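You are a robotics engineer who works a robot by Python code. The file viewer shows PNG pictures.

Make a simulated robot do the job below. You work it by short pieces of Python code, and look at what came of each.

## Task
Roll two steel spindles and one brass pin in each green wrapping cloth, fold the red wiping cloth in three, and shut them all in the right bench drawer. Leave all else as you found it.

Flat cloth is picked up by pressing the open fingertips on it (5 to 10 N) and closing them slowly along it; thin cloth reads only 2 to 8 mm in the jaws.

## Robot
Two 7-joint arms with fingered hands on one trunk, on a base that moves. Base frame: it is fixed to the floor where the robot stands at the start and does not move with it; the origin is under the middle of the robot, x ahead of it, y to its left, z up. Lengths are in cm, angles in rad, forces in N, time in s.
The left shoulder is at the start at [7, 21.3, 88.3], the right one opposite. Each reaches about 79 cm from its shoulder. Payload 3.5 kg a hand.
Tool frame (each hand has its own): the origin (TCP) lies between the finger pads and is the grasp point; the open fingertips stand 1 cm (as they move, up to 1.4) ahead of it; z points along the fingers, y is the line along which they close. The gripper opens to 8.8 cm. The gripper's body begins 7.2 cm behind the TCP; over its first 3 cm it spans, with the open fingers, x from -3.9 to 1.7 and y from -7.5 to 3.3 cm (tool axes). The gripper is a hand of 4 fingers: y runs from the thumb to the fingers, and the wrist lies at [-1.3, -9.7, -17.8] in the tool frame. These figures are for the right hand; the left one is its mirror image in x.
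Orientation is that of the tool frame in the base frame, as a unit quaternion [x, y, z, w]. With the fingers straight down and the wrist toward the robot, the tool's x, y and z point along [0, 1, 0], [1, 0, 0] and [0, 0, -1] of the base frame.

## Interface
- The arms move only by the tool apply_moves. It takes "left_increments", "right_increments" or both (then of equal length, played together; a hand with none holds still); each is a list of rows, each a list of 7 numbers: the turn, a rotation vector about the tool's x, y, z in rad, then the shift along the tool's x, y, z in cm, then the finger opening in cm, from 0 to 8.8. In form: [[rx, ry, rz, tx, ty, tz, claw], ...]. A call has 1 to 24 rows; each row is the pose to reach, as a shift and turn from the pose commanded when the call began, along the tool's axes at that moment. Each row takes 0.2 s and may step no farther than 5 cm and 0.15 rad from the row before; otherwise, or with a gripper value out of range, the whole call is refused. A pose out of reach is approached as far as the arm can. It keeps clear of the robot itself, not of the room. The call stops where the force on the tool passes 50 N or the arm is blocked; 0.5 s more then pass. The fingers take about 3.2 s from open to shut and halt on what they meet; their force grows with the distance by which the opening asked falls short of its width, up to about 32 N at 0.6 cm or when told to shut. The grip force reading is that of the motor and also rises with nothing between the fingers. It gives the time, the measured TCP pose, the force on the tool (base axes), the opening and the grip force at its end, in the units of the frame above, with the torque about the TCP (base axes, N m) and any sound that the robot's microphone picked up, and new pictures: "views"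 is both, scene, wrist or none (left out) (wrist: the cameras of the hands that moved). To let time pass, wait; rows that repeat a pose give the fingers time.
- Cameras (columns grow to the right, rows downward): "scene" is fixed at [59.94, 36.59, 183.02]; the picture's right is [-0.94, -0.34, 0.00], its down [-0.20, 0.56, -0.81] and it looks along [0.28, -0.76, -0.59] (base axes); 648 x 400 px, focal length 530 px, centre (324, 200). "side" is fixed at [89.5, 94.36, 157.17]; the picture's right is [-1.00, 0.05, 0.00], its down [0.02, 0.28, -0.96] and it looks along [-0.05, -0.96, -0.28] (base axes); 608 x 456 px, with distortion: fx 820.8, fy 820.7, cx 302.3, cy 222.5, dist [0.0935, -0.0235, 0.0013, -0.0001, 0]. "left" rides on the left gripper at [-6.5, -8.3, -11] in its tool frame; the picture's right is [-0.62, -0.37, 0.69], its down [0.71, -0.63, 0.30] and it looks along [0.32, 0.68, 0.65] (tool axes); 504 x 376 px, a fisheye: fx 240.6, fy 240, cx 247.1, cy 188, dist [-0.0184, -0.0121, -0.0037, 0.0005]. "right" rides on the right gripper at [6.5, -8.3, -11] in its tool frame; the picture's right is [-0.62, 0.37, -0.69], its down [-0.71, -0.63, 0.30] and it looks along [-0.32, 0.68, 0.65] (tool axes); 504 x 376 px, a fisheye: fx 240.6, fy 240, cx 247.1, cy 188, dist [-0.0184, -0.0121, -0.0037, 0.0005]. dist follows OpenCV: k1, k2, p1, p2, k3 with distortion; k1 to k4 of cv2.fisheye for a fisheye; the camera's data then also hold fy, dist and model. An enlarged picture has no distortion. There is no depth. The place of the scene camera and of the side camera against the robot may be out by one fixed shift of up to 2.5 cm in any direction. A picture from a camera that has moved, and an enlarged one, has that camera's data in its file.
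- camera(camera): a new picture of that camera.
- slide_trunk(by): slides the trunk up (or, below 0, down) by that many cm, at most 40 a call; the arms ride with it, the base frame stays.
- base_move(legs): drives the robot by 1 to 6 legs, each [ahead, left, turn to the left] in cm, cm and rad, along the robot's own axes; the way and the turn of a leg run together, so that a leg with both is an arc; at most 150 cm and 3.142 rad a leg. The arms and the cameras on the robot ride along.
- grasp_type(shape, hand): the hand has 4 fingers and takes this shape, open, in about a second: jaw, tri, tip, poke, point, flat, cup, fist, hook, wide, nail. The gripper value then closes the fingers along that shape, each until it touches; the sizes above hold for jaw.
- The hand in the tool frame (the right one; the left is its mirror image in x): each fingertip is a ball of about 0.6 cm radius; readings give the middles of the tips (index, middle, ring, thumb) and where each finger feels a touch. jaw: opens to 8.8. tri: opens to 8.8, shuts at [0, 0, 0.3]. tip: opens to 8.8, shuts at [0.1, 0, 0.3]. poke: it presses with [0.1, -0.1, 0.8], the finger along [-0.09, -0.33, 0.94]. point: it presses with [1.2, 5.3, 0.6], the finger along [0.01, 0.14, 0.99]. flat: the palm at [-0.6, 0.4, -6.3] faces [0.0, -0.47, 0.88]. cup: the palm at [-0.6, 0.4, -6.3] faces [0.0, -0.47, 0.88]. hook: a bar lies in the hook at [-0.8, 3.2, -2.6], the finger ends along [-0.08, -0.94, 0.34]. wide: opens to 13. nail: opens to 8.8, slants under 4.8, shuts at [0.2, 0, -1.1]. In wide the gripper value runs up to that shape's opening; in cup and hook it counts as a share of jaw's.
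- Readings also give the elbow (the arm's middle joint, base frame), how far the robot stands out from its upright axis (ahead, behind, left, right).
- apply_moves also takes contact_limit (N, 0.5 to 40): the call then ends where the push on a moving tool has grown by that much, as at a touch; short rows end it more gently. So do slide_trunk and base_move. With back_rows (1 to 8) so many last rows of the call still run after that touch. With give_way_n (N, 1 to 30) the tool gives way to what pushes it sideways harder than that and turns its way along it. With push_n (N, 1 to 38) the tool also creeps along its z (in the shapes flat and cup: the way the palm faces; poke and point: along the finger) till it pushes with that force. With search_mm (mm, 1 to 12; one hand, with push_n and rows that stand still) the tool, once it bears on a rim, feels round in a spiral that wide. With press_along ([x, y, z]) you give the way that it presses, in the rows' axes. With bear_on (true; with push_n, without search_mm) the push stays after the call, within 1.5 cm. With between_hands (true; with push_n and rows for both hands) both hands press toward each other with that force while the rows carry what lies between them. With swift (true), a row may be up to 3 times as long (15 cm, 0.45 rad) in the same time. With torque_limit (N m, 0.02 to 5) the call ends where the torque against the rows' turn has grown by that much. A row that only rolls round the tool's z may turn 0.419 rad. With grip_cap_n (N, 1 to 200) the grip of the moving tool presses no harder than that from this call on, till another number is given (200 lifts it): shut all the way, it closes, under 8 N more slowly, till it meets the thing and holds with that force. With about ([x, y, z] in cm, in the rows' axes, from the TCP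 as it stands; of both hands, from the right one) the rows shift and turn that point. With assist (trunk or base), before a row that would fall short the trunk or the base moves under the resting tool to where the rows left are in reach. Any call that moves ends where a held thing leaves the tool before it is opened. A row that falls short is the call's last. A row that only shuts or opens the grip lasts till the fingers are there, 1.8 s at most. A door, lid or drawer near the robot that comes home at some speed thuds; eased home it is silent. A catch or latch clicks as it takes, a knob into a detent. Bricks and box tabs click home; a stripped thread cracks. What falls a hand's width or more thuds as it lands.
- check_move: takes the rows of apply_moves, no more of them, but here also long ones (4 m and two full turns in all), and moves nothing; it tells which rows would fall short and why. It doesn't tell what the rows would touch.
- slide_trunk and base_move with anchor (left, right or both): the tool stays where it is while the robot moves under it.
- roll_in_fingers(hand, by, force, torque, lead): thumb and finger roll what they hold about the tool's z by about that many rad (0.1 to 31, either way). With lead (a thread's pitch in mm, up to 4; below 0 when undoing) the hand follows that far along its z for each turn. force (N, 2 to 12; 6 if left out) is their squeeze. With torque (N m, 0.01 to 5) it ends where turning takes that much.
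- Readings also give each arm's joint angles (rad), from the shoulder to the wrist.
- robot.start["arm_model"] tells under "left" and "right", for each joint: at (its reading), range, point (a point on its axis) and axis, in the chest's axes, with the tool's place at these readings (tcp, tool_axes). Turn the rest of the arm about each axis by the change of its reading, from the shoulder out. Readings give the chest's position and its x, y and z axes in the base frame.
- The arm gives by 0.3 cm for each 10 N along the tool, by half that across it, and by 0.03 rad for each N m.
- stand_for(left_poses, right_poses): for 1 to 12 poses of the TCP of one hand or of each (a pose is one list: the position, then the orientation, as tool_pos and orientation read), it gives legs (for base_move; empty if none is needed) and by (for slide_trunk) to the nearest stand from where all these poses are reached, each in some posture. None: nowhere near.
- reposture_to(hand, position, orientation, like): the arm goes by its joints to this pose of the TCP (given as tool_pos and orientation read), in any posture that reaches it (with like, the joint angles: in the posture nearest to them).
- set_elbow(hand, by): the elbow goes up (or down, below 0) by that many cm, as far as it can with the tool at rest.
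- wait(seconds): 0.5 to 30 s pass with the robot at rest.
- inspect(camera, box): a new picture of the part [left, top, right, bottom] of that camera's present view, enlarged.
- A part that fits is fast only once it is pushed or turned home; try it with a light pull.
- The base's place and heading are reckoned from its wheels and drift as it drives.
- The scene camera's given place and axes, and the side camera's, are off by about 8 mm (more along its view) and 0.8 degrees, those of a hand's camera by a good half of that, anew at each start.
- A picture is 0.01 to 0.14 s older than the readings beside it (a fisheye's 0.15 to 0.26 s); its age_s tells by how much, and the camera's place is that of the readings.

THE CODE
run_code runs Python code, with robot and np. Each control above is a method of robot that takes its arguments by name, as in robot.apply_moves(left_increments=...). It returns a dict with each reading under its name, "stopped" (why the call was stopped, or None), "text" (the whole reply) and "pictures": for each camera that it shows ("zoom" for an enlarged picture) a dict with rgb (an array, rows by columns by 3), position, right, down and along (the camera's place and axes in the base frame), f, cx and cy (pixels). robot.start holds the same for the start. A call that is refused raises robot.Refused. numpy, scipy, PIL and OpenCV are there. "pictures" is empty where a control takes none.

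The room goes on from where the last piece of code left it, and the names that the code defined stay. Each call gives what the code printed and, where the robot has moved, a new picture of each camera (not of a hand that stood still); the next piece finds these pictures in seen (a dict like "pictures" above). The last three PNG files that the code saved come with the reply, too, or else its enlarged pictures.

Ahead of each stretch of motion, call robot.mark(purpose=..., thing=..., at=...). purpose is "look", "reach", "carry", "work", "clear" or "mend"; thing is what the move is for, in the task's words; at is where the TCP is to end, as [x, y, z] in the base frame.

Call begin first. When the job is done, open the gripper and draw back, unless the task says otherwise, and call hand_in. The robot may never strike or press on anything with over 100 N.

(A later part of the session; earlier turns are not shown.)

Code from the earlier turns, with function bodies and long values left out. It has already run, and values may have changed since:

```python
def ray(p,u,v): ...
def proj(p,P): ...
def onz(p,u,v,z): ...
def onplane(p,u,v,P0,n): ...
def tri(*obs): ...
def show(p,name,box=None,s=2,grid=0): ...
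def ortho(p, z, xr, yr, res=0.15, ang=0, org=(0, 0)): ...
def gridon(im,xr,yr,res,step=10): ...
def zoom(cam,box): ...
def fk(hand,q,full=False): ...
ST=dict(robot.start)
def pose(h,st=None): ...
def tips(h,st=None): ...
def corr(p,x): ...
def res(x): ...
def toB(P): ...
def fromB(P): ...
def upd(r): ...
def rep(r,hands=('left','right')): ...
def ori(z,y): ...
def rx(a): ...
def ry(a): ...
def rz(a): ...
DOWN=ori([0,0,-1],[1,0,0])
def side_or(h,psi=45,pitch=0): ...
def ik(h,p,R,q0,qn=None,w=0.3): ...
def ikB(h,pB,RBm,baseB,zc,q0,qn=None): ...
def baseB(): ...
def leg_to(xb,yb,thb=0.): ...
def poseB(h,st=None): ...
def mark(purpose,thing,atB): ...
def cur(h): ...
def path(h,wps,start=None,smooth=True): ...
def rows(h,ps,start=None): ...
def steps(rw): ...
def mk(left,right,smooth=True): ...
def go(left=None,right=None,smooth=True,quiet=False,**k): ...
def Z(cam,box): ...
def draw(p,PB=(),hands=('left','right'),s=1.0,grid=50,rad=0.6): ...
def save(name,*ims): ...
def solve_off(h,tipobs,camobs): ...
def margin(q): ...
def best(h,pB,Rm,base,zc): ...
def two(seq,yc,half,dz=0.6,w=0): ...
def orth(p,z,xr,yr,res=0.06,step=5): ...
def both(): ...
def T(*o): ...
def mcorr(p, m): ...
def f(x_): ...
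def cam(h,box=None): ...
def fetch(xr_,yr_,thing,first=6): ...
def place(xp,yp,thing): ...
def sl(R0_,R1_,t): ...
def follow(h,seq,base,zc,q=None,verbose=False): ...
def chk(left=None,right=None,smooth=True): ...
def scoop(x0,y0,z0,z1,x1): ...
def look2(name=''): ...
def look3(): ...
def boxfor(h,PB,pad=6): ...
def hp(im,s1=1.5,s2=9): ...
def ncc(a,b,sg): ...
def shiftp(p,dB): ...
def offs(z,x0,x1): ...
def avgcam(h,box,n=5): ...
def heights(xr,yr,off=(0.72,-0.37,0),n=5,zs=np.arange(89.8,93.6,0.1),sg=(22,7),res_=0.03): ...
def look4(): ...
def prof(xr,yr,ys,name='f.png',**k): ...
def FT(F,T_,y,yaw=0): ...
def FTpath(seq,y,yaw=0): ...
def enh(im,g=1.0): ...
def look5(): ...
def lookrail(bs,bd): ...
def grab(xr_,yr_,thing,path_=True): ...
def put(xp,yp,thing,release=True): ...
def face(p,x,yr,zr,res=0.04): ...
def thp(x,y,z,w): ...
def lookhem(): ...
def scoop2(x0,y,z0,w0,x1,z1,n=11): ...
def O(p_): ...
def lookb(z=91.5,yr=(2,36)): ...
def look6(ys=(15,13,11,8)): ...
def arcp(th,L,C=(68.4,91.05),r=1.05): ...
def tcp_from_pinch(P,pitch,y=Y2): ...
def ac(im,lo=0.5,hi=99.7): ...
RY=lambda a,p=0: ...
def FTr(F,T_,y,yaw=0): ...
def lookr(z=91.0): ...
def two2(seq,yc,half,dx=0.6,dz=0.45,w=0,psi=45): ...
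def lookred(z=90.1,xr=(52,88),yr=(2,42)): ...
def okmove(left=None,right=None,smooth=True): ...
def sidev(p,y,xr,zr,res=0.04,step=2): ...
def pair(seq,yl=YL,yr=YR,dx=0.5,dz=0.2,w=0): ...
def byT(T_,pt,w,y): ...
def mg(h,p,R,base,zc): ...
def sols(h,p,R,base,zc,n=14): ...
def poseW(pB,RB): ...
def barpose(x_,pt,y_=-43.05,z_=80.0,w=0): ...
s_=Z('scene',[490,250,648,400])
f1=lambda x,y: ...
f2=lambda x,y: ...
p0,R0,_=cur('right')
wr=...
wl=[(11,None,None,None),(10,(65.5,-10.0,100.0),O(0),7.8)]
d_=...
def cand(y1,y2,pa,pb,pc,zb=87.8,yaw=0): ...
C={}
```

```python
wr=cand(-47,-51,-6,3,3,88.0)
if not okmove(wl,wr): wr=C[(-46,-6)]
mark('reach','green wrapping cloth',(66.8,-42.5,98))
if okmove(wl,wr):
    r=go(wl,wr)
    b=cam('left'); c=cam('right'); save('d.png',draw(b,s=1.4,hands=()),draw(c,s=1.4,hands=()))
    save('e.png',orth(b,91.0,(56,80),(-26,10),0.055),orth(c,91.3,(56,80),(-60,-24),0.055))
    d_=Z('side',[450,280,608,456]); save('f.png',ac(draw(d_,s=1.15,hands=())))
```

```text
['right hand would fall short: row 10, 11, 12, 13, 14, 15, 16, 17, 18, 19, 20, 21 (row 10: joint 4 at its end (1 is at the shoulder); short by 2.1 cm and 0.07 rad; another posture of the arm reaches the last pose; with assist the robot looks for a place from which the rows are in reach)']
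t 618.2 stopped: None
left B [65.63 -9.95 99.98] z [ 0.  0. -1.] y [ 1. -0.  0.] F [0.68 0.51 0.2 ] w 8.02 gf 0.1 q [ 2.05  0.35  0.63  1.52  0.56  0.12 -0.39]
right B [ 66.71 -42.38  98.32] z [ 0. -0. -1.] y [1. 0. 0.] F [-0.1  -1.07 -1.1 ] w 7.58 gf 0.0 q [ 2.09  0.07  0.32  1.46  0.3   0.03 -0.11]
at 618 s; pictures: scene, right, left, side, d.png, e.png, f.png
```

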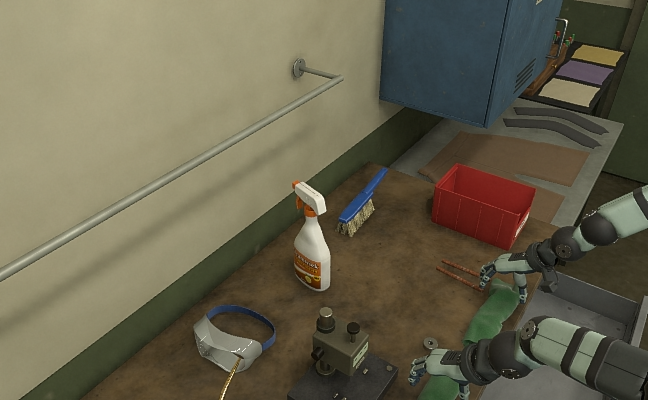

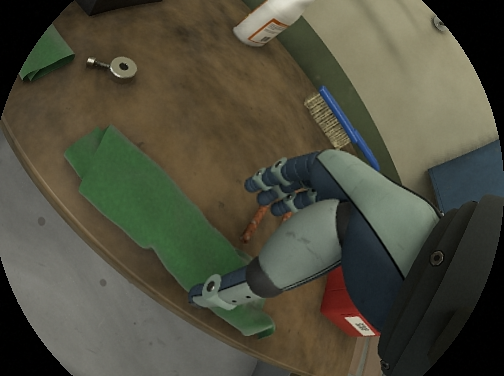

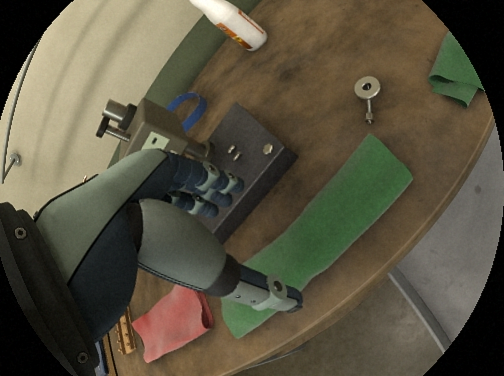

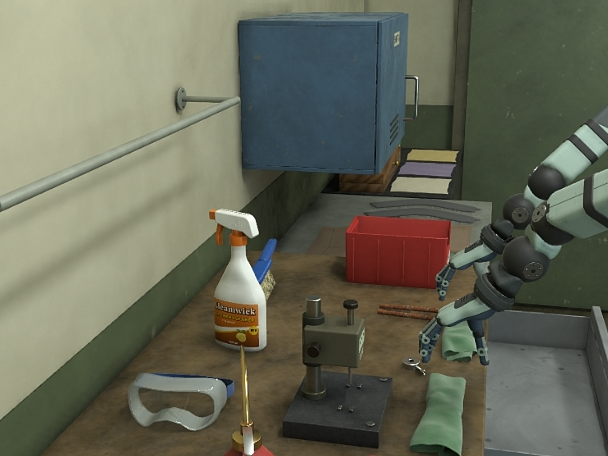

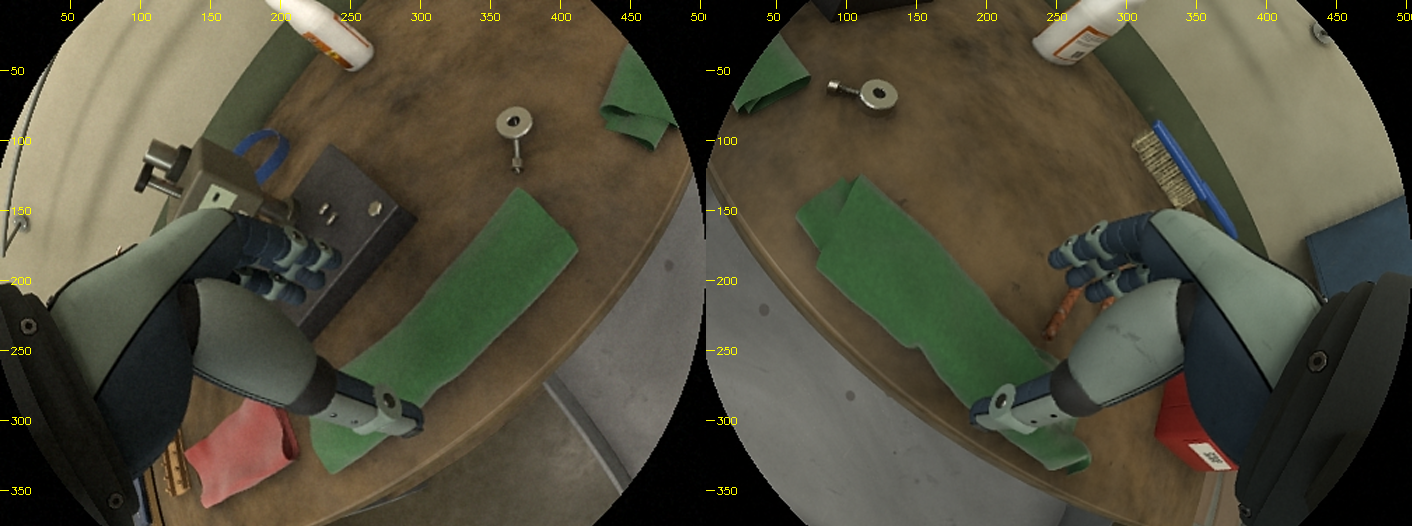

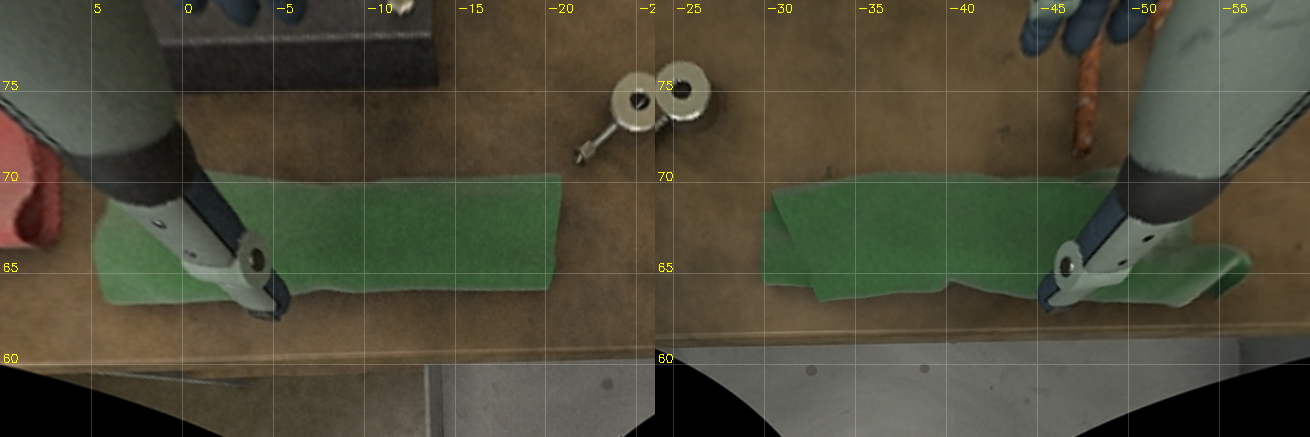

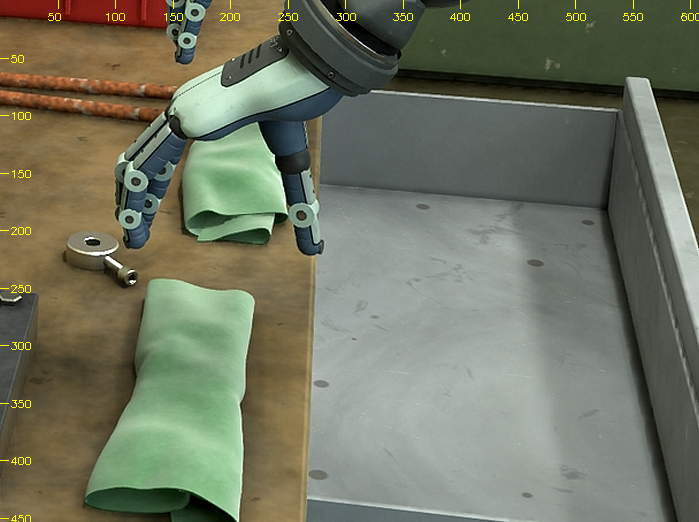

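```python
print(cur('left'),cur('right'),baseB())
a=Z('scene',[150,60,560,340]); s=Z('side',[0,60,608,456])
b=cam('left'); c=cam('right')
save('d.png',draw(a,s=1.0,hands=()),draw(s,s=1.0,hands=()))
save('e.png',draw(b,s=1.4,hands=()),draw(c,s=1.4,hands=()))
save('f.png',orth(b,91.5,(52,82),(-28,12),0.06),orth(c,92,(52,82),(-62,-22),0.06))
```

```text
(array([65.63, -9.95, 99.98]), array([[ 0.,  1.,  0.],
       [ 1., -0.,  0.],
       [ 0.,  0., -1.]]), 8.02) (array([ 66.71, -42.38,  98.32]), array([[-0.,  1.,  0.],
       [ 1.,  0., -0.],
       [-0.,  0., -1.]]), 7.58) [  2.99 -27.5    0.  ]
at 618 s; pictures: d.png, e.png, f.png
```

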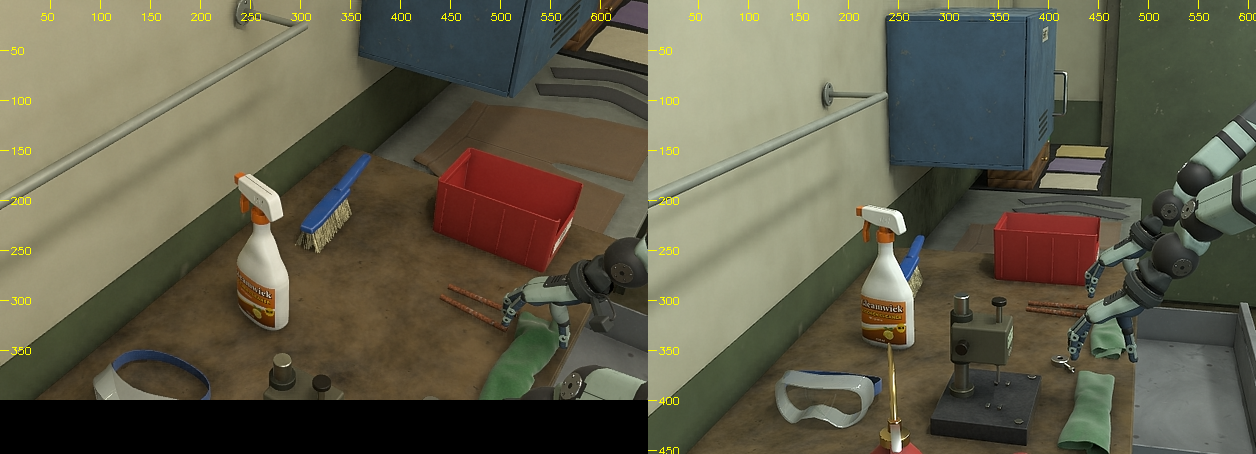

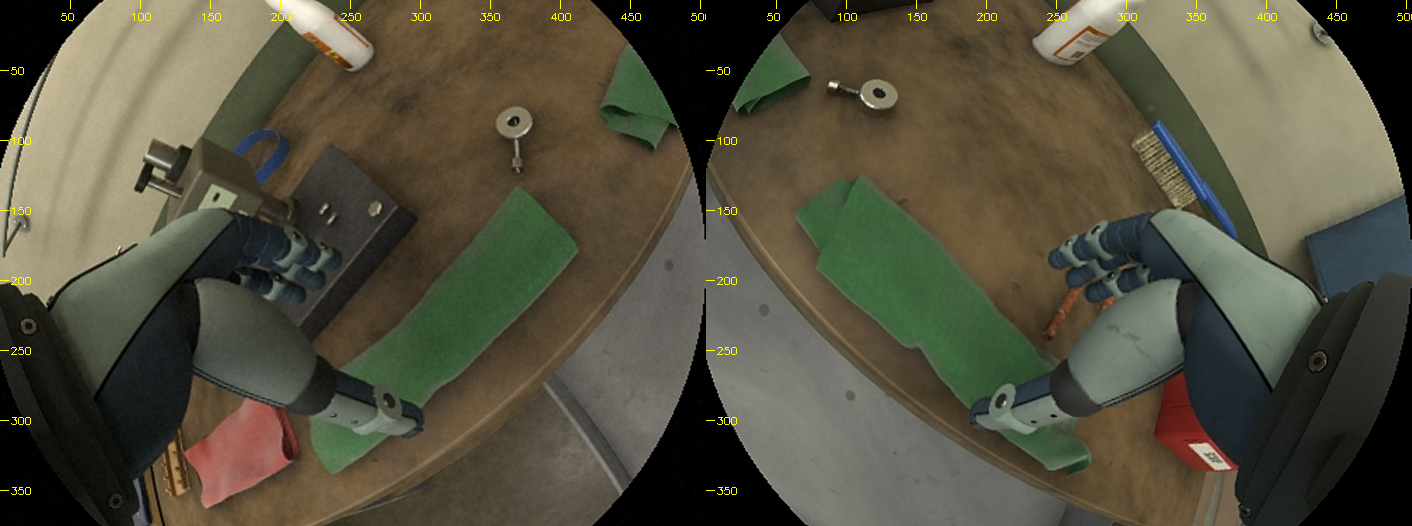

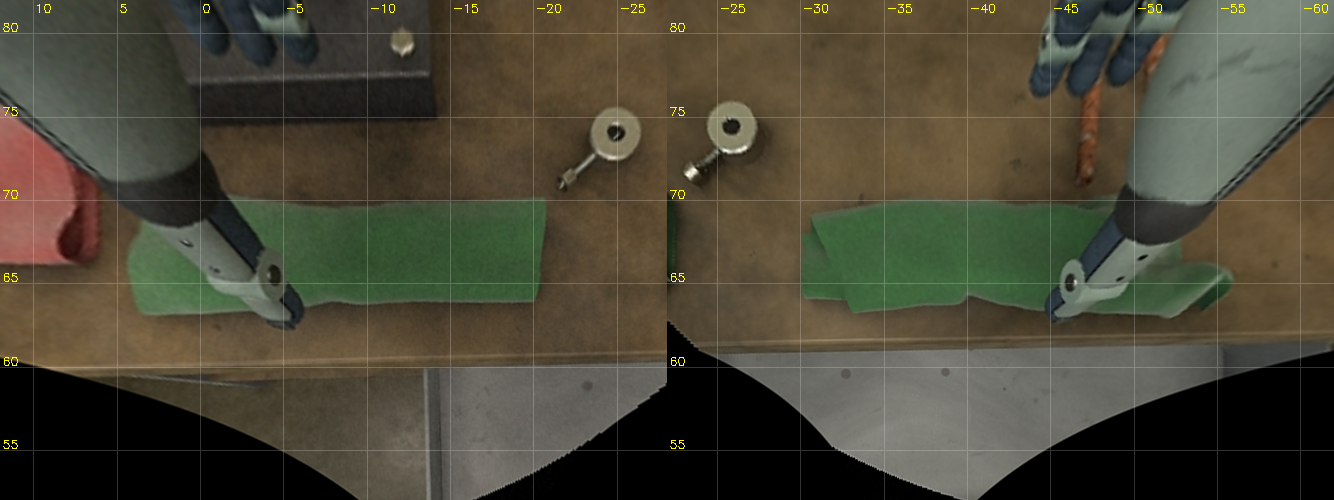

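```python
print(ST['chest'] if 'chest' in ST else [k for k in ST])
Rr=[(4,(66.8,-41.2,97),O(0),7.6),(6,(53,-29,94),O(-10),7.6),(5,(52,-29,80),O(-10),7.6),(6,(46.5,-29,75.6),O(20),7.6)]
chk(None,Rr)
Ll=[(6,(54,-20,95),O(-20),8),(3,(54.5,-29,88),O(-25),8),(4,(57,-29,79.5),O(-25),8),(5,(52.8,-29,75),O(0),8)]
Rr2=[(18,(60,-52,98),O(0),7.6)]
chk(Ll,Rr2)
```

```text
['stopped', 'text', 'time', 'left_tool_pos', 'left_orientation', 'left_wrist_force', 'left_torque', 'left_grip_width', 'left_grip_force', 'left_shape', 'left_fingertips', 'left_joint angles', 'left_elbow', 'right_tool_pos', 'right_orientation', 'right_wrist_force', 'right_torque', 'right_grip_width', 'right_grip_force', 'right_shape', 'right_fingertips', 'right_joint angles', 'right_elbow', 'trunk travel left (down, up)', 'robot x, y, heading', 'stands out', 'chest position', 'chest axes', 'pictures', 'arm_model', "left joints allow a turn about the tool's z of", "right joints allow a turn about the tool's z of", 'left_mean force', 'right_mean force', 'left_touch', 'stopped in row 3 (left hand)', 'stopped in row 6 (left hand)', 'stopped in row 5 (left hand)', 'stopped in row 6 (right hand)', 'right_touch', 'stopped in row 5 (right hand)', 'stopped in row 4 (left hand)', 'stopped in row 8 (right hand)', 'left hand out of reach, approached as far as the arm can']
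{'right_increments': (21, (4.33, 0.087))} ['every row is in reach']
{'left_increments': (18, (4.63, 0.087)), 'right_increments': (18, (0.65, 0.0))} ['every row is in reach']
at 618 s; pictures: scene, side
```

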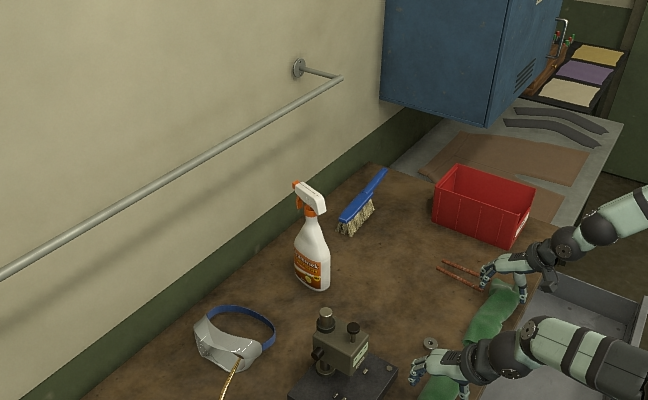

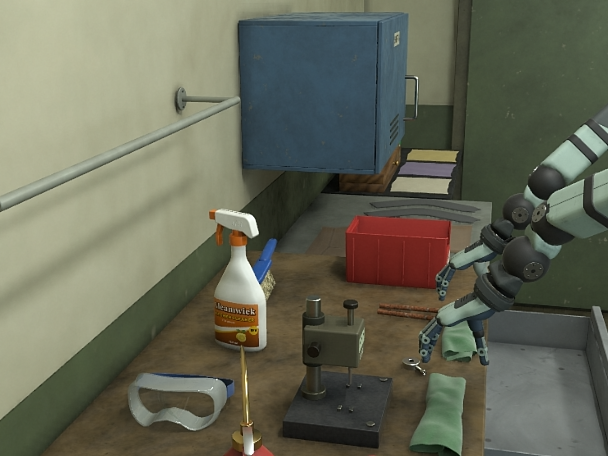

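```python
mark('reach','green wrapping cloth rolls',(67.0,-41.2,91.1))
r=go([(5,(66.7,-8.6,91.9),DOWN,7.7)],[(5,(67.05,-41.2,92.35),DOWN,7.7)])
r=go([(4,(66.7,-8.6,90.5),DOWN,7.7)],[(4,(67.05,-41.2,90.95),DOWN,7.7)],smooth=False,contact_limit=4)
b=cam('left',[100,120,400,376]); c=cam('right',[100,120,400,376])
save('d.png',draw(b,s=1.4),draw(c,s=1.4))
```

```text
t 619.7 stopped: None
left B [66.62 -8.65 91.84] z [ 0.  0. -1.] y [ 1. -0.  0.] F [0.14 0.25 0.2 ] w 7.72 gf 0.0 q [ 1.85  0.32  0.57  1.37  0.42  0.17 -0.44]
right B [ 66.95 -41.14  92.36] z [ 0. -0. -1.] y [ 1. -0.  0.] F [ 0.16 -1.62 -0.7 ] w 7.48 gf 0.0 q [ 1.92  0.02  0.31  1.35  0.29  0.09 -0.09]
t 621.4 stopped: stopped in row 4 (right hand): the force on the tool changed by as much as was asked; the commanded pose now lies on the row's line, as far along as the tool got
left B [66.76 -8.67 90.88] z [-0.   -0.01 -1.  ] y [ 1.    0.01 -0.  ] F [0.37 0.52 0.4 ] w 7.68 gf 0.0 q [ 1.81  0.33  0.59  1.33  0.42  0.17 -0.45]
right B [ 67.19 -41.23  91.4 ] z [ 0.  0. -1.] y [ 1. -0.  0.] F [-0.06 -0.85  0.9 ] w 7.51 gf 0.1 q [ 1.89  0.02  0.3   1.32  0.28  0.09 -0.09]
left_touch [None, [0.7, 4.6, 0.96], None, None]
right_touch [None, [-0.78, 4.66, 1.01], None, None]
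['left_touch: [-, [0.7, 4.6, 0.96], -, -]', 'right_touch: [-, [-0.78, 4.66, 1.01], -, -]']
at 621 s; pictures: scene, right, left, side, d.png
```

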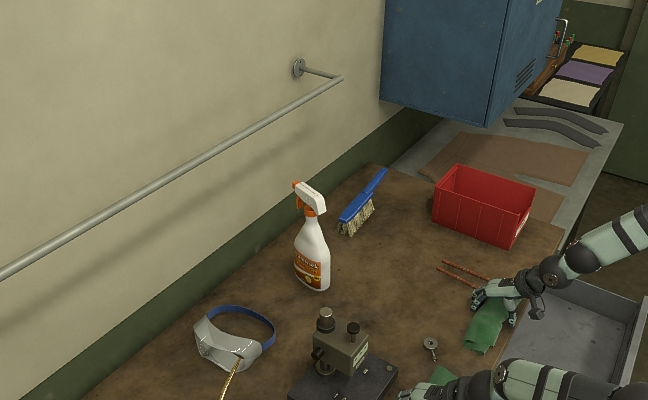

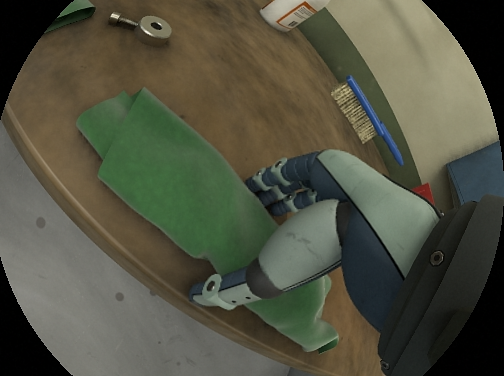

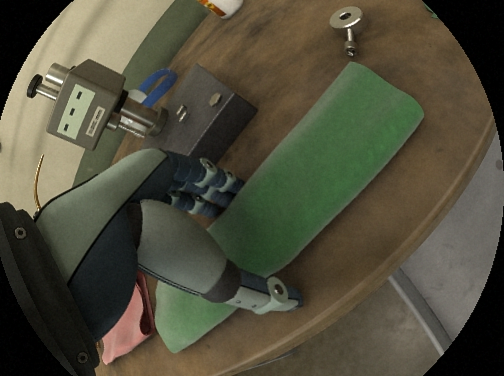

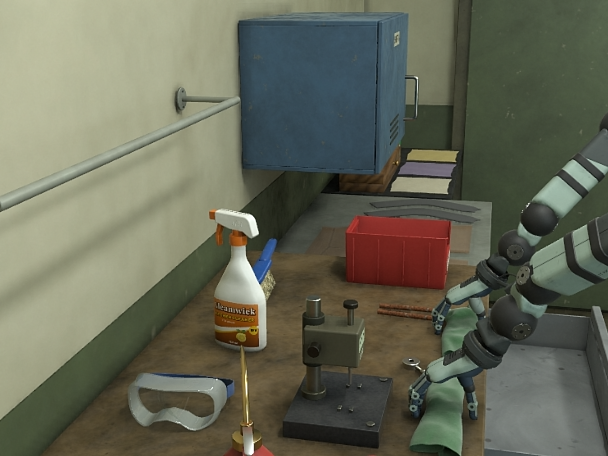

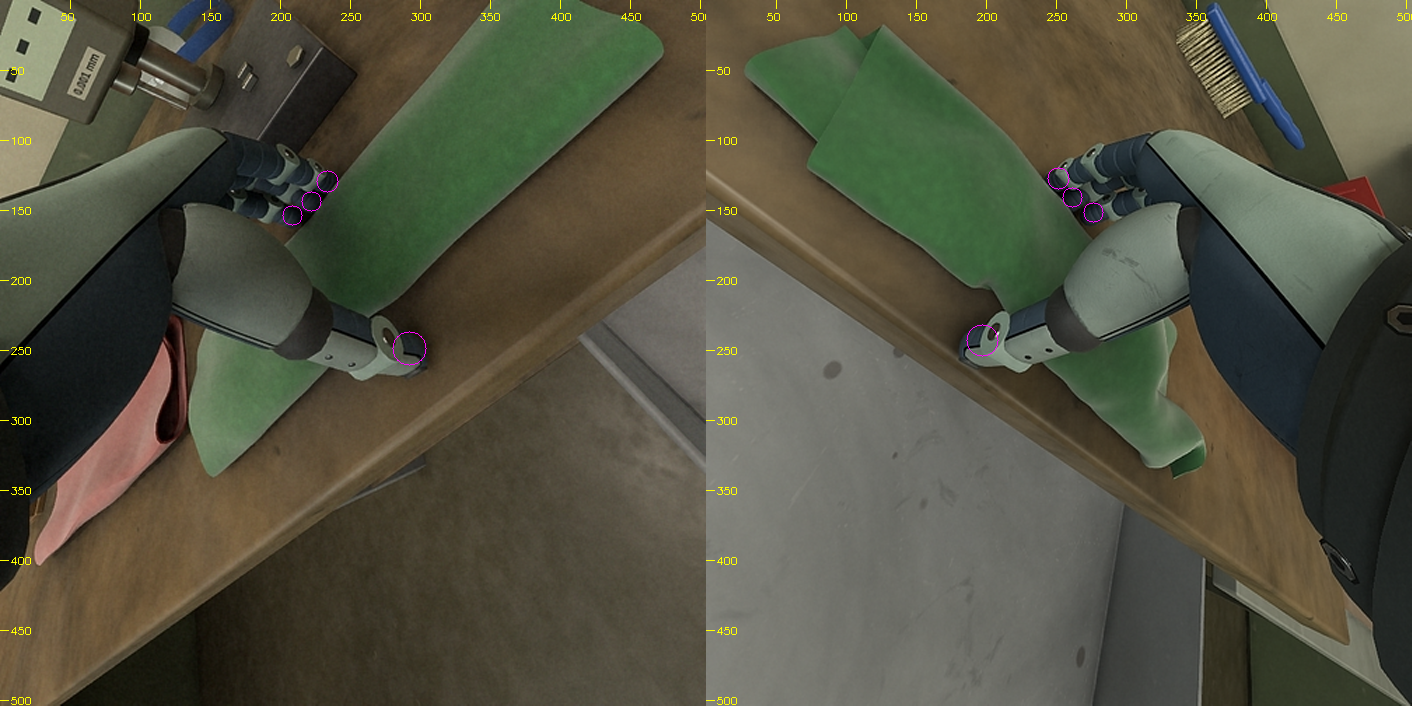

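```python
mark('reach','green wrapping cloth rolls',(67.1,-41.2,91.2))
r=upd(robot.apply_moves(left_increments=[[0,0,0,0,0,0.18,0]]*4,right_increments=[[0,0,0,0,0,0.2,0]]*4,grip_cap_n=200)); rep(r)
b=cam('left',[100,120,400,376]); c=cam('right',[100,120,400,376])
save('d.png',draw(b,s=1.4),draw(c,s=1.4))
```

```text
t 622.7 stopped: None
left B [66.86 -8.59 90.87] z [-0. -0. -1.] y [ 1.    0.01 -0.  ] F [2.32 0.99 4.1 ] w 5.24 gf 0.2 q [ 1.81  0.32  0.59  1.33  0.43  0.17 -0.45]
right B [ 67.25 -41.25  91.33] z [ 0.01  0.   -1.  ] y [ 1.   -0.    0.01] F [ 2.71 -1.09  2.6 ] w 5.2 gf 0.0 q [ 1.89  0.02  0.3   1.32  0.28  0.1  -0.09]
left_touch [[-0.85, 3.4, 1.01], [0.53, 3.47, 1.02], None, [-0.24, -3.56, 1.05]]
right_touch [None, [-0.84, 3.68, 1.03], None, None]
at 623 s; pictures: scene, right, left, side, d.png
```

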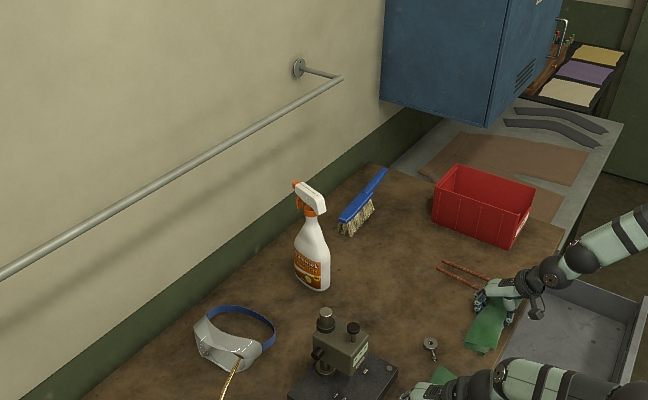

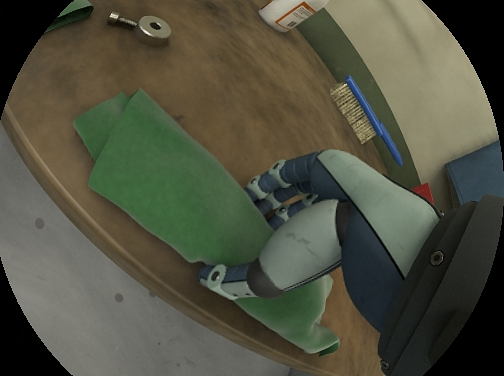

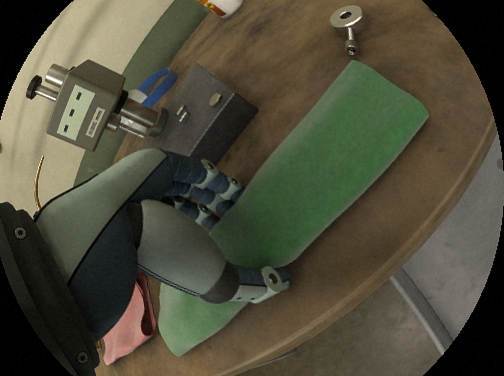

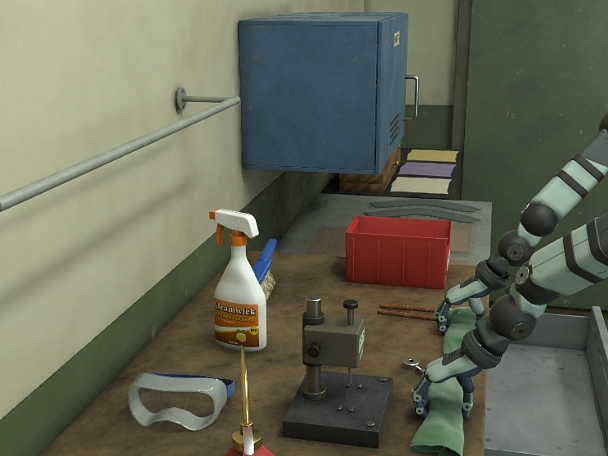

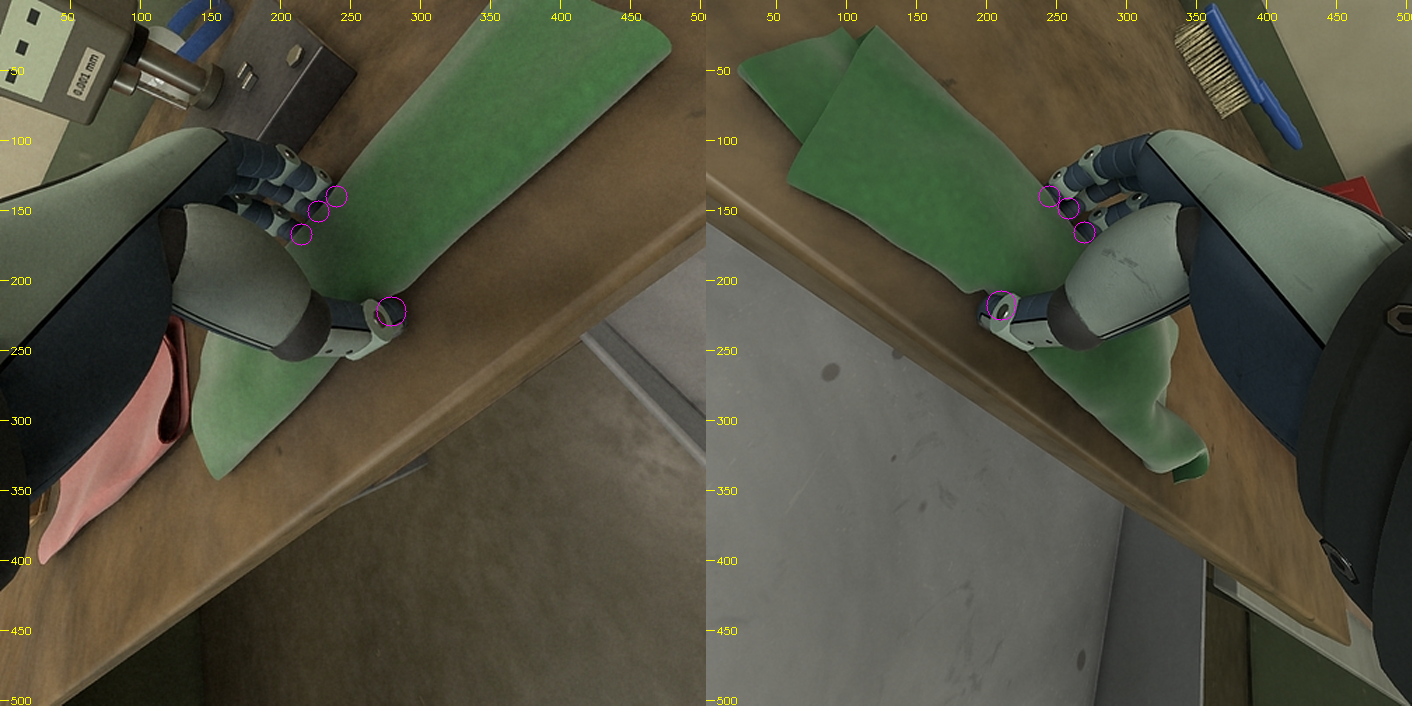

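```python
r=upd(robot.apply_moves(left_increments=[[0]*7]*3,right_increments=[[0]*7]*3,grip_cap_n=200)); rep(r)
print(ST['left_fingertips'],ST['right_fingertips'])
b=cam('left',[100,120,400,376]); c=cam('right',[100,120,400,376])
save('d.png',draw(b,s=1.4),draw(c,s=1.4))
```

```text
t 627.8 stopped: None
left B [66.71 -8.54 90.94] z [ 0. -0. -1.] y [1.   0.01 0.  ] F [1.2  0.87 4.6 ] w 0.88 gf 32.3 q [ 1.8   0.32  0.59  1.32  0.43  0.17 -0.45]
right B [ 67.22 -41.19  91.74] z [ 0.01  0.   -1.  ] y [ 1.   -0.01  0.01] F [ 0.43 -1.12 10.4 ] w 0.17 gf 32.0 q [ 1.89  0.02  0.3   1.31  0.28  0.08 -0.09]
left_touch [[-0.7, 0.95, -1.33], [0.49, 0.02, 1.11], None, [-0.18, -2.45, -1.59]]
right_touch [[0.49, 0.34, 0.49], None, None, [0.03, -1.43, 0.26]]
[[-0.58, 0.59, 0.46], [1.11, 0.16, 0.41], [2.34, 0.87, -0.01], [-0.25, -2.35, 0.22]] [[0.52, 0.76, 0.5], [-0.95, 0.66, 0.44], [-2.22, 0.68, -0.09], [0.19, -1.91, 0.19]]
at 629 s; pictures: scene, right, left, side, d.png
```

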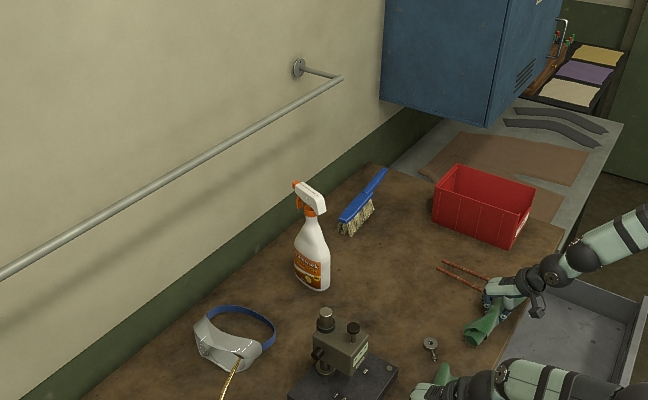

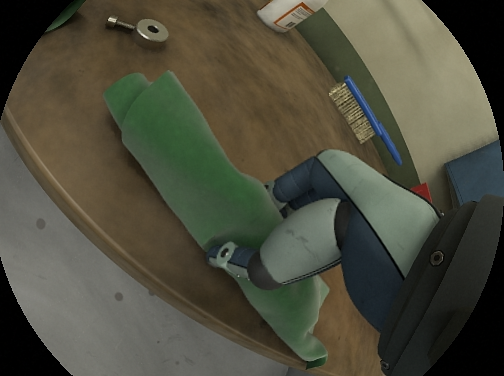

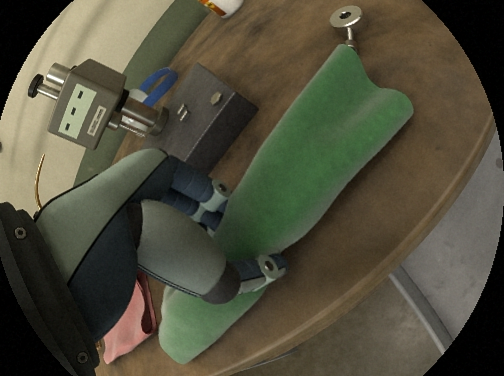

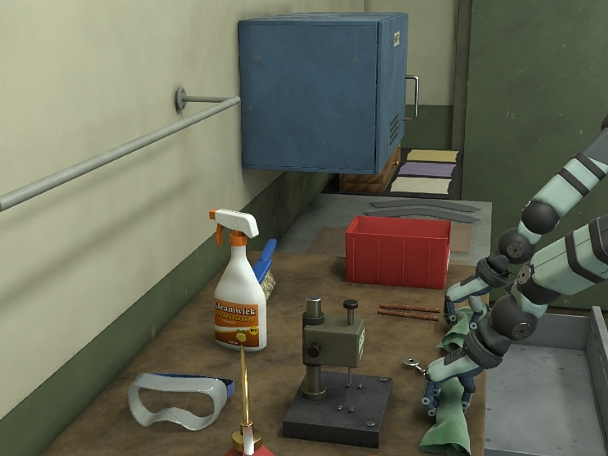

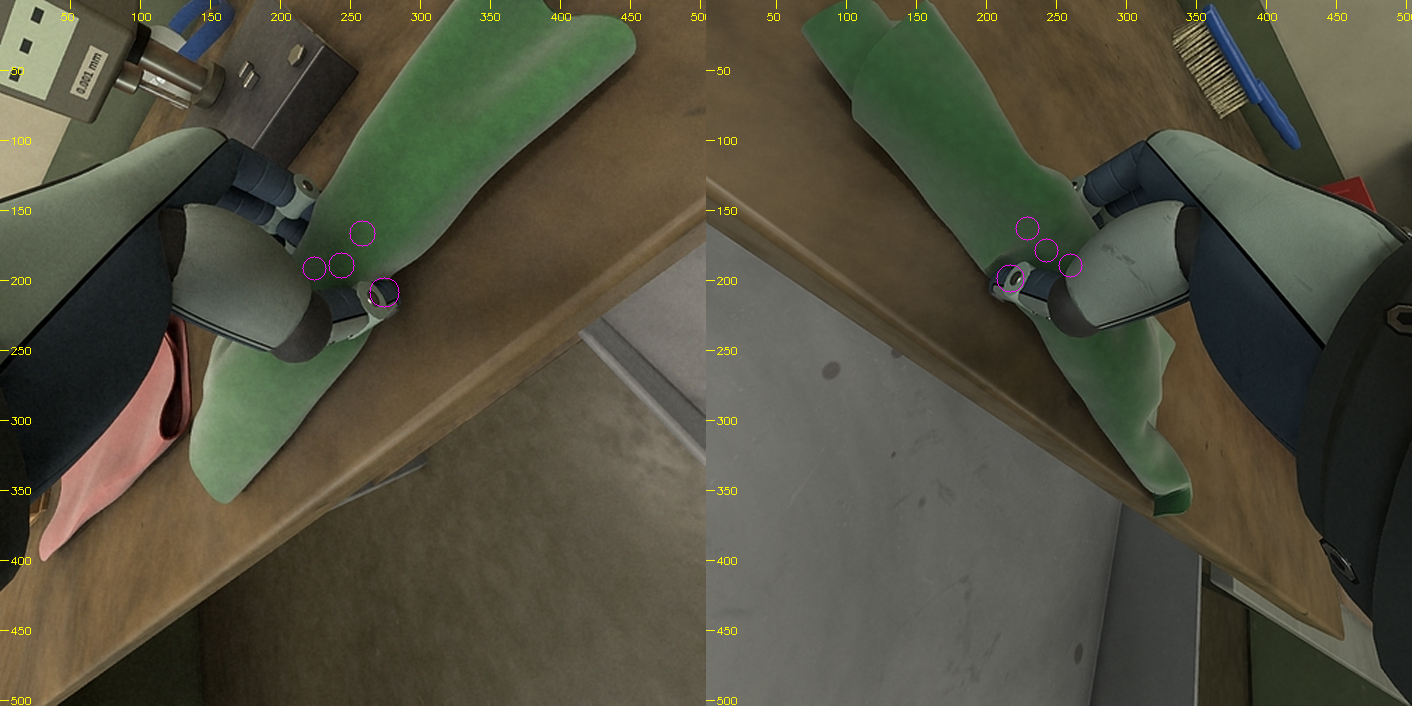

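```python
mark('carry','green wrapping cloth rolls',(63,-39,99.5))
r=go([(3,(66.7,-8.6,92.6),DOWN,0),(6,(64,-8.6,99),O(-5),0)],[(3,(67.1,-41.2,93.1),DOWN,0),(6,(64,-40,99.5),O(-5),0)])
print(ST['left_fingertips'],ST['right_fingertips'])
b=cam('left'); c=cam('right'); s=Z('side',[380,270,560,456])
save('d.png',draw(b,s=1.4,hands=()),draw(c,s=1.4,hands=()))
save('e.png',ac(s['rgb']),ac(Z('scene',[400,250,600,400])['rgb']))
```

```text
t 632.0 stopped: None
left B [64.06 -8.61 98.74] z [ 0.08 -0.   -1.  ] y [ 1.   -0.    0.08] F [ 0.68  0.51 -5.7 ] w 0.85 gf 31.6 q [ 2.07  0.42  0.59  1.67  0.5   0.3  -0.39]
right B [ 63.78 -40.08  98.89] z [ 0.08 -0.   -1.  ] y [1.   0.01 0.08] F [-0.28 -1.54 -7.1 ] w 0.0 gf 32.4 q [ 2.16  0.04  0.35  1.67  0.35  0.23 -0.01]
left_touch [[-0.72, 0.89, -1.35], None, None, [-0.24, -2.45, -1.56]]
right_touch [[0.77, 0.17, -0.91], None, None, [0.25, -1.57, 0.24]]
['left_touch: [[-0.72, 0.89, -1.35], -, -, [-0.24, -2.45, -1.56]]', 'right_touch: [[0.77, 0.17, -0.91], -, -, [0.25, -1.57, 0.24]]']
[[-0.58, 0.71, 0.49], [1.11, 0.16, 0.41], [2.34, 0.87, -0.01], [-0.25, -2.35, 0.22]] [[0.59, 0.33, 0.41], [-0.99, 0.14, 0.47], [-2.28, 0.44, -0.16], [0.37, -2.0, 0.43]]
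at 634 s; pictures: scene, right, left, side, d.png, e.png
```

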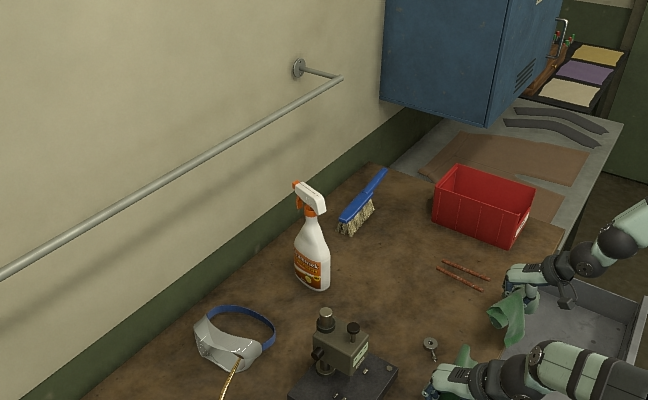

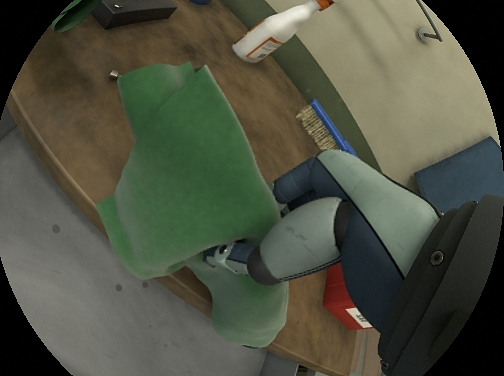

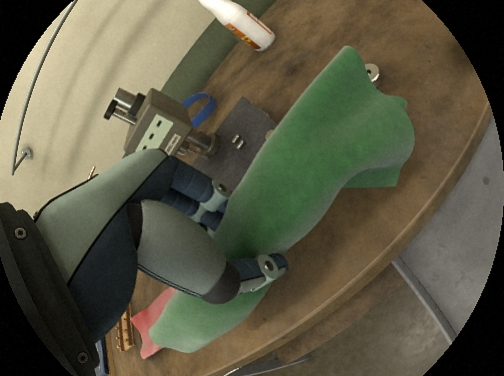

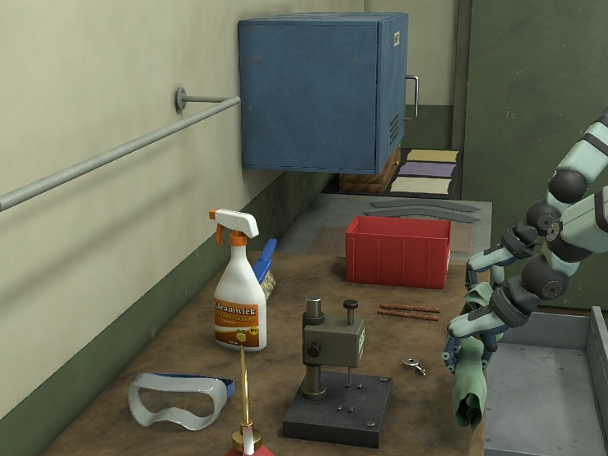

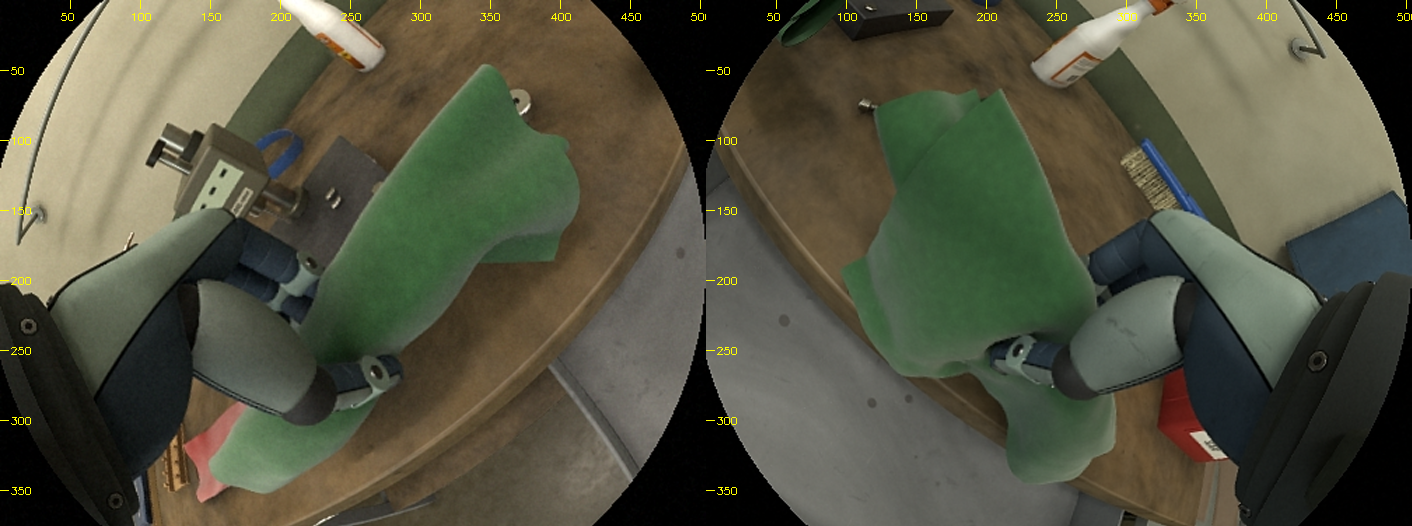

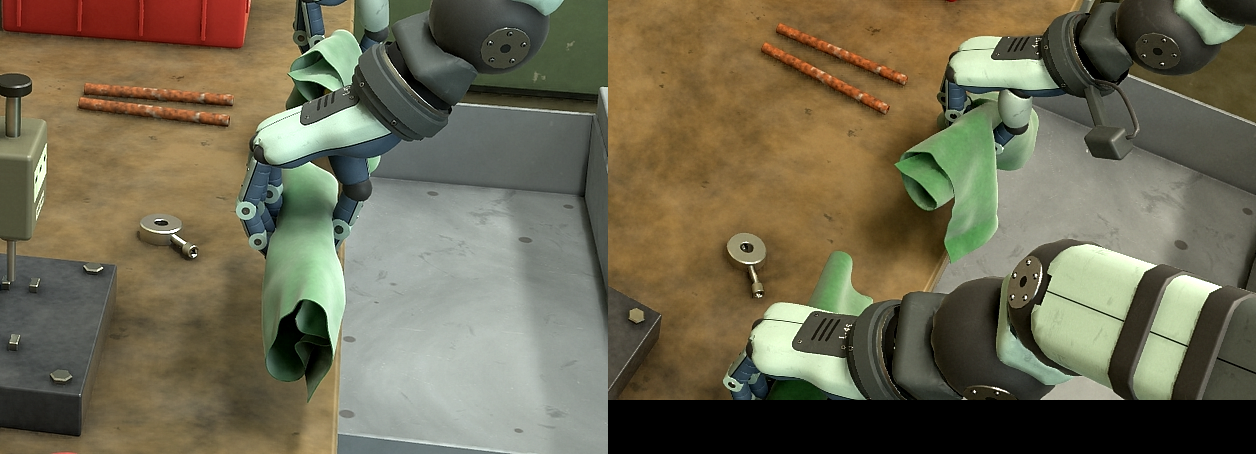

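```python
sc_=Z('scene',[465,270,565,360]); c=cam('right'); sd_=Z('side',[430,270,530,440])
save('d.png',ac(draw(sc_,s=1.5,hands=())))
save('e.png',ac(draw(c,s=2,hands=())))
save('f.png',ac(draw(sd_,s=1.6,hands=())))
print(ST['right_torque'],ST['left_torque'],toB(np.array(ST['right_torque'])),toB(np.array(ST['left_torque'])))
```

```text
[0.22, -0.23, 0.1] [-0.06, 0.13, -0.02] [ 0.28 -0.16  0.1 ] [-0.09  0.11 -0.02]
at 634 s; pictures: d.png, e.png, f.png
```

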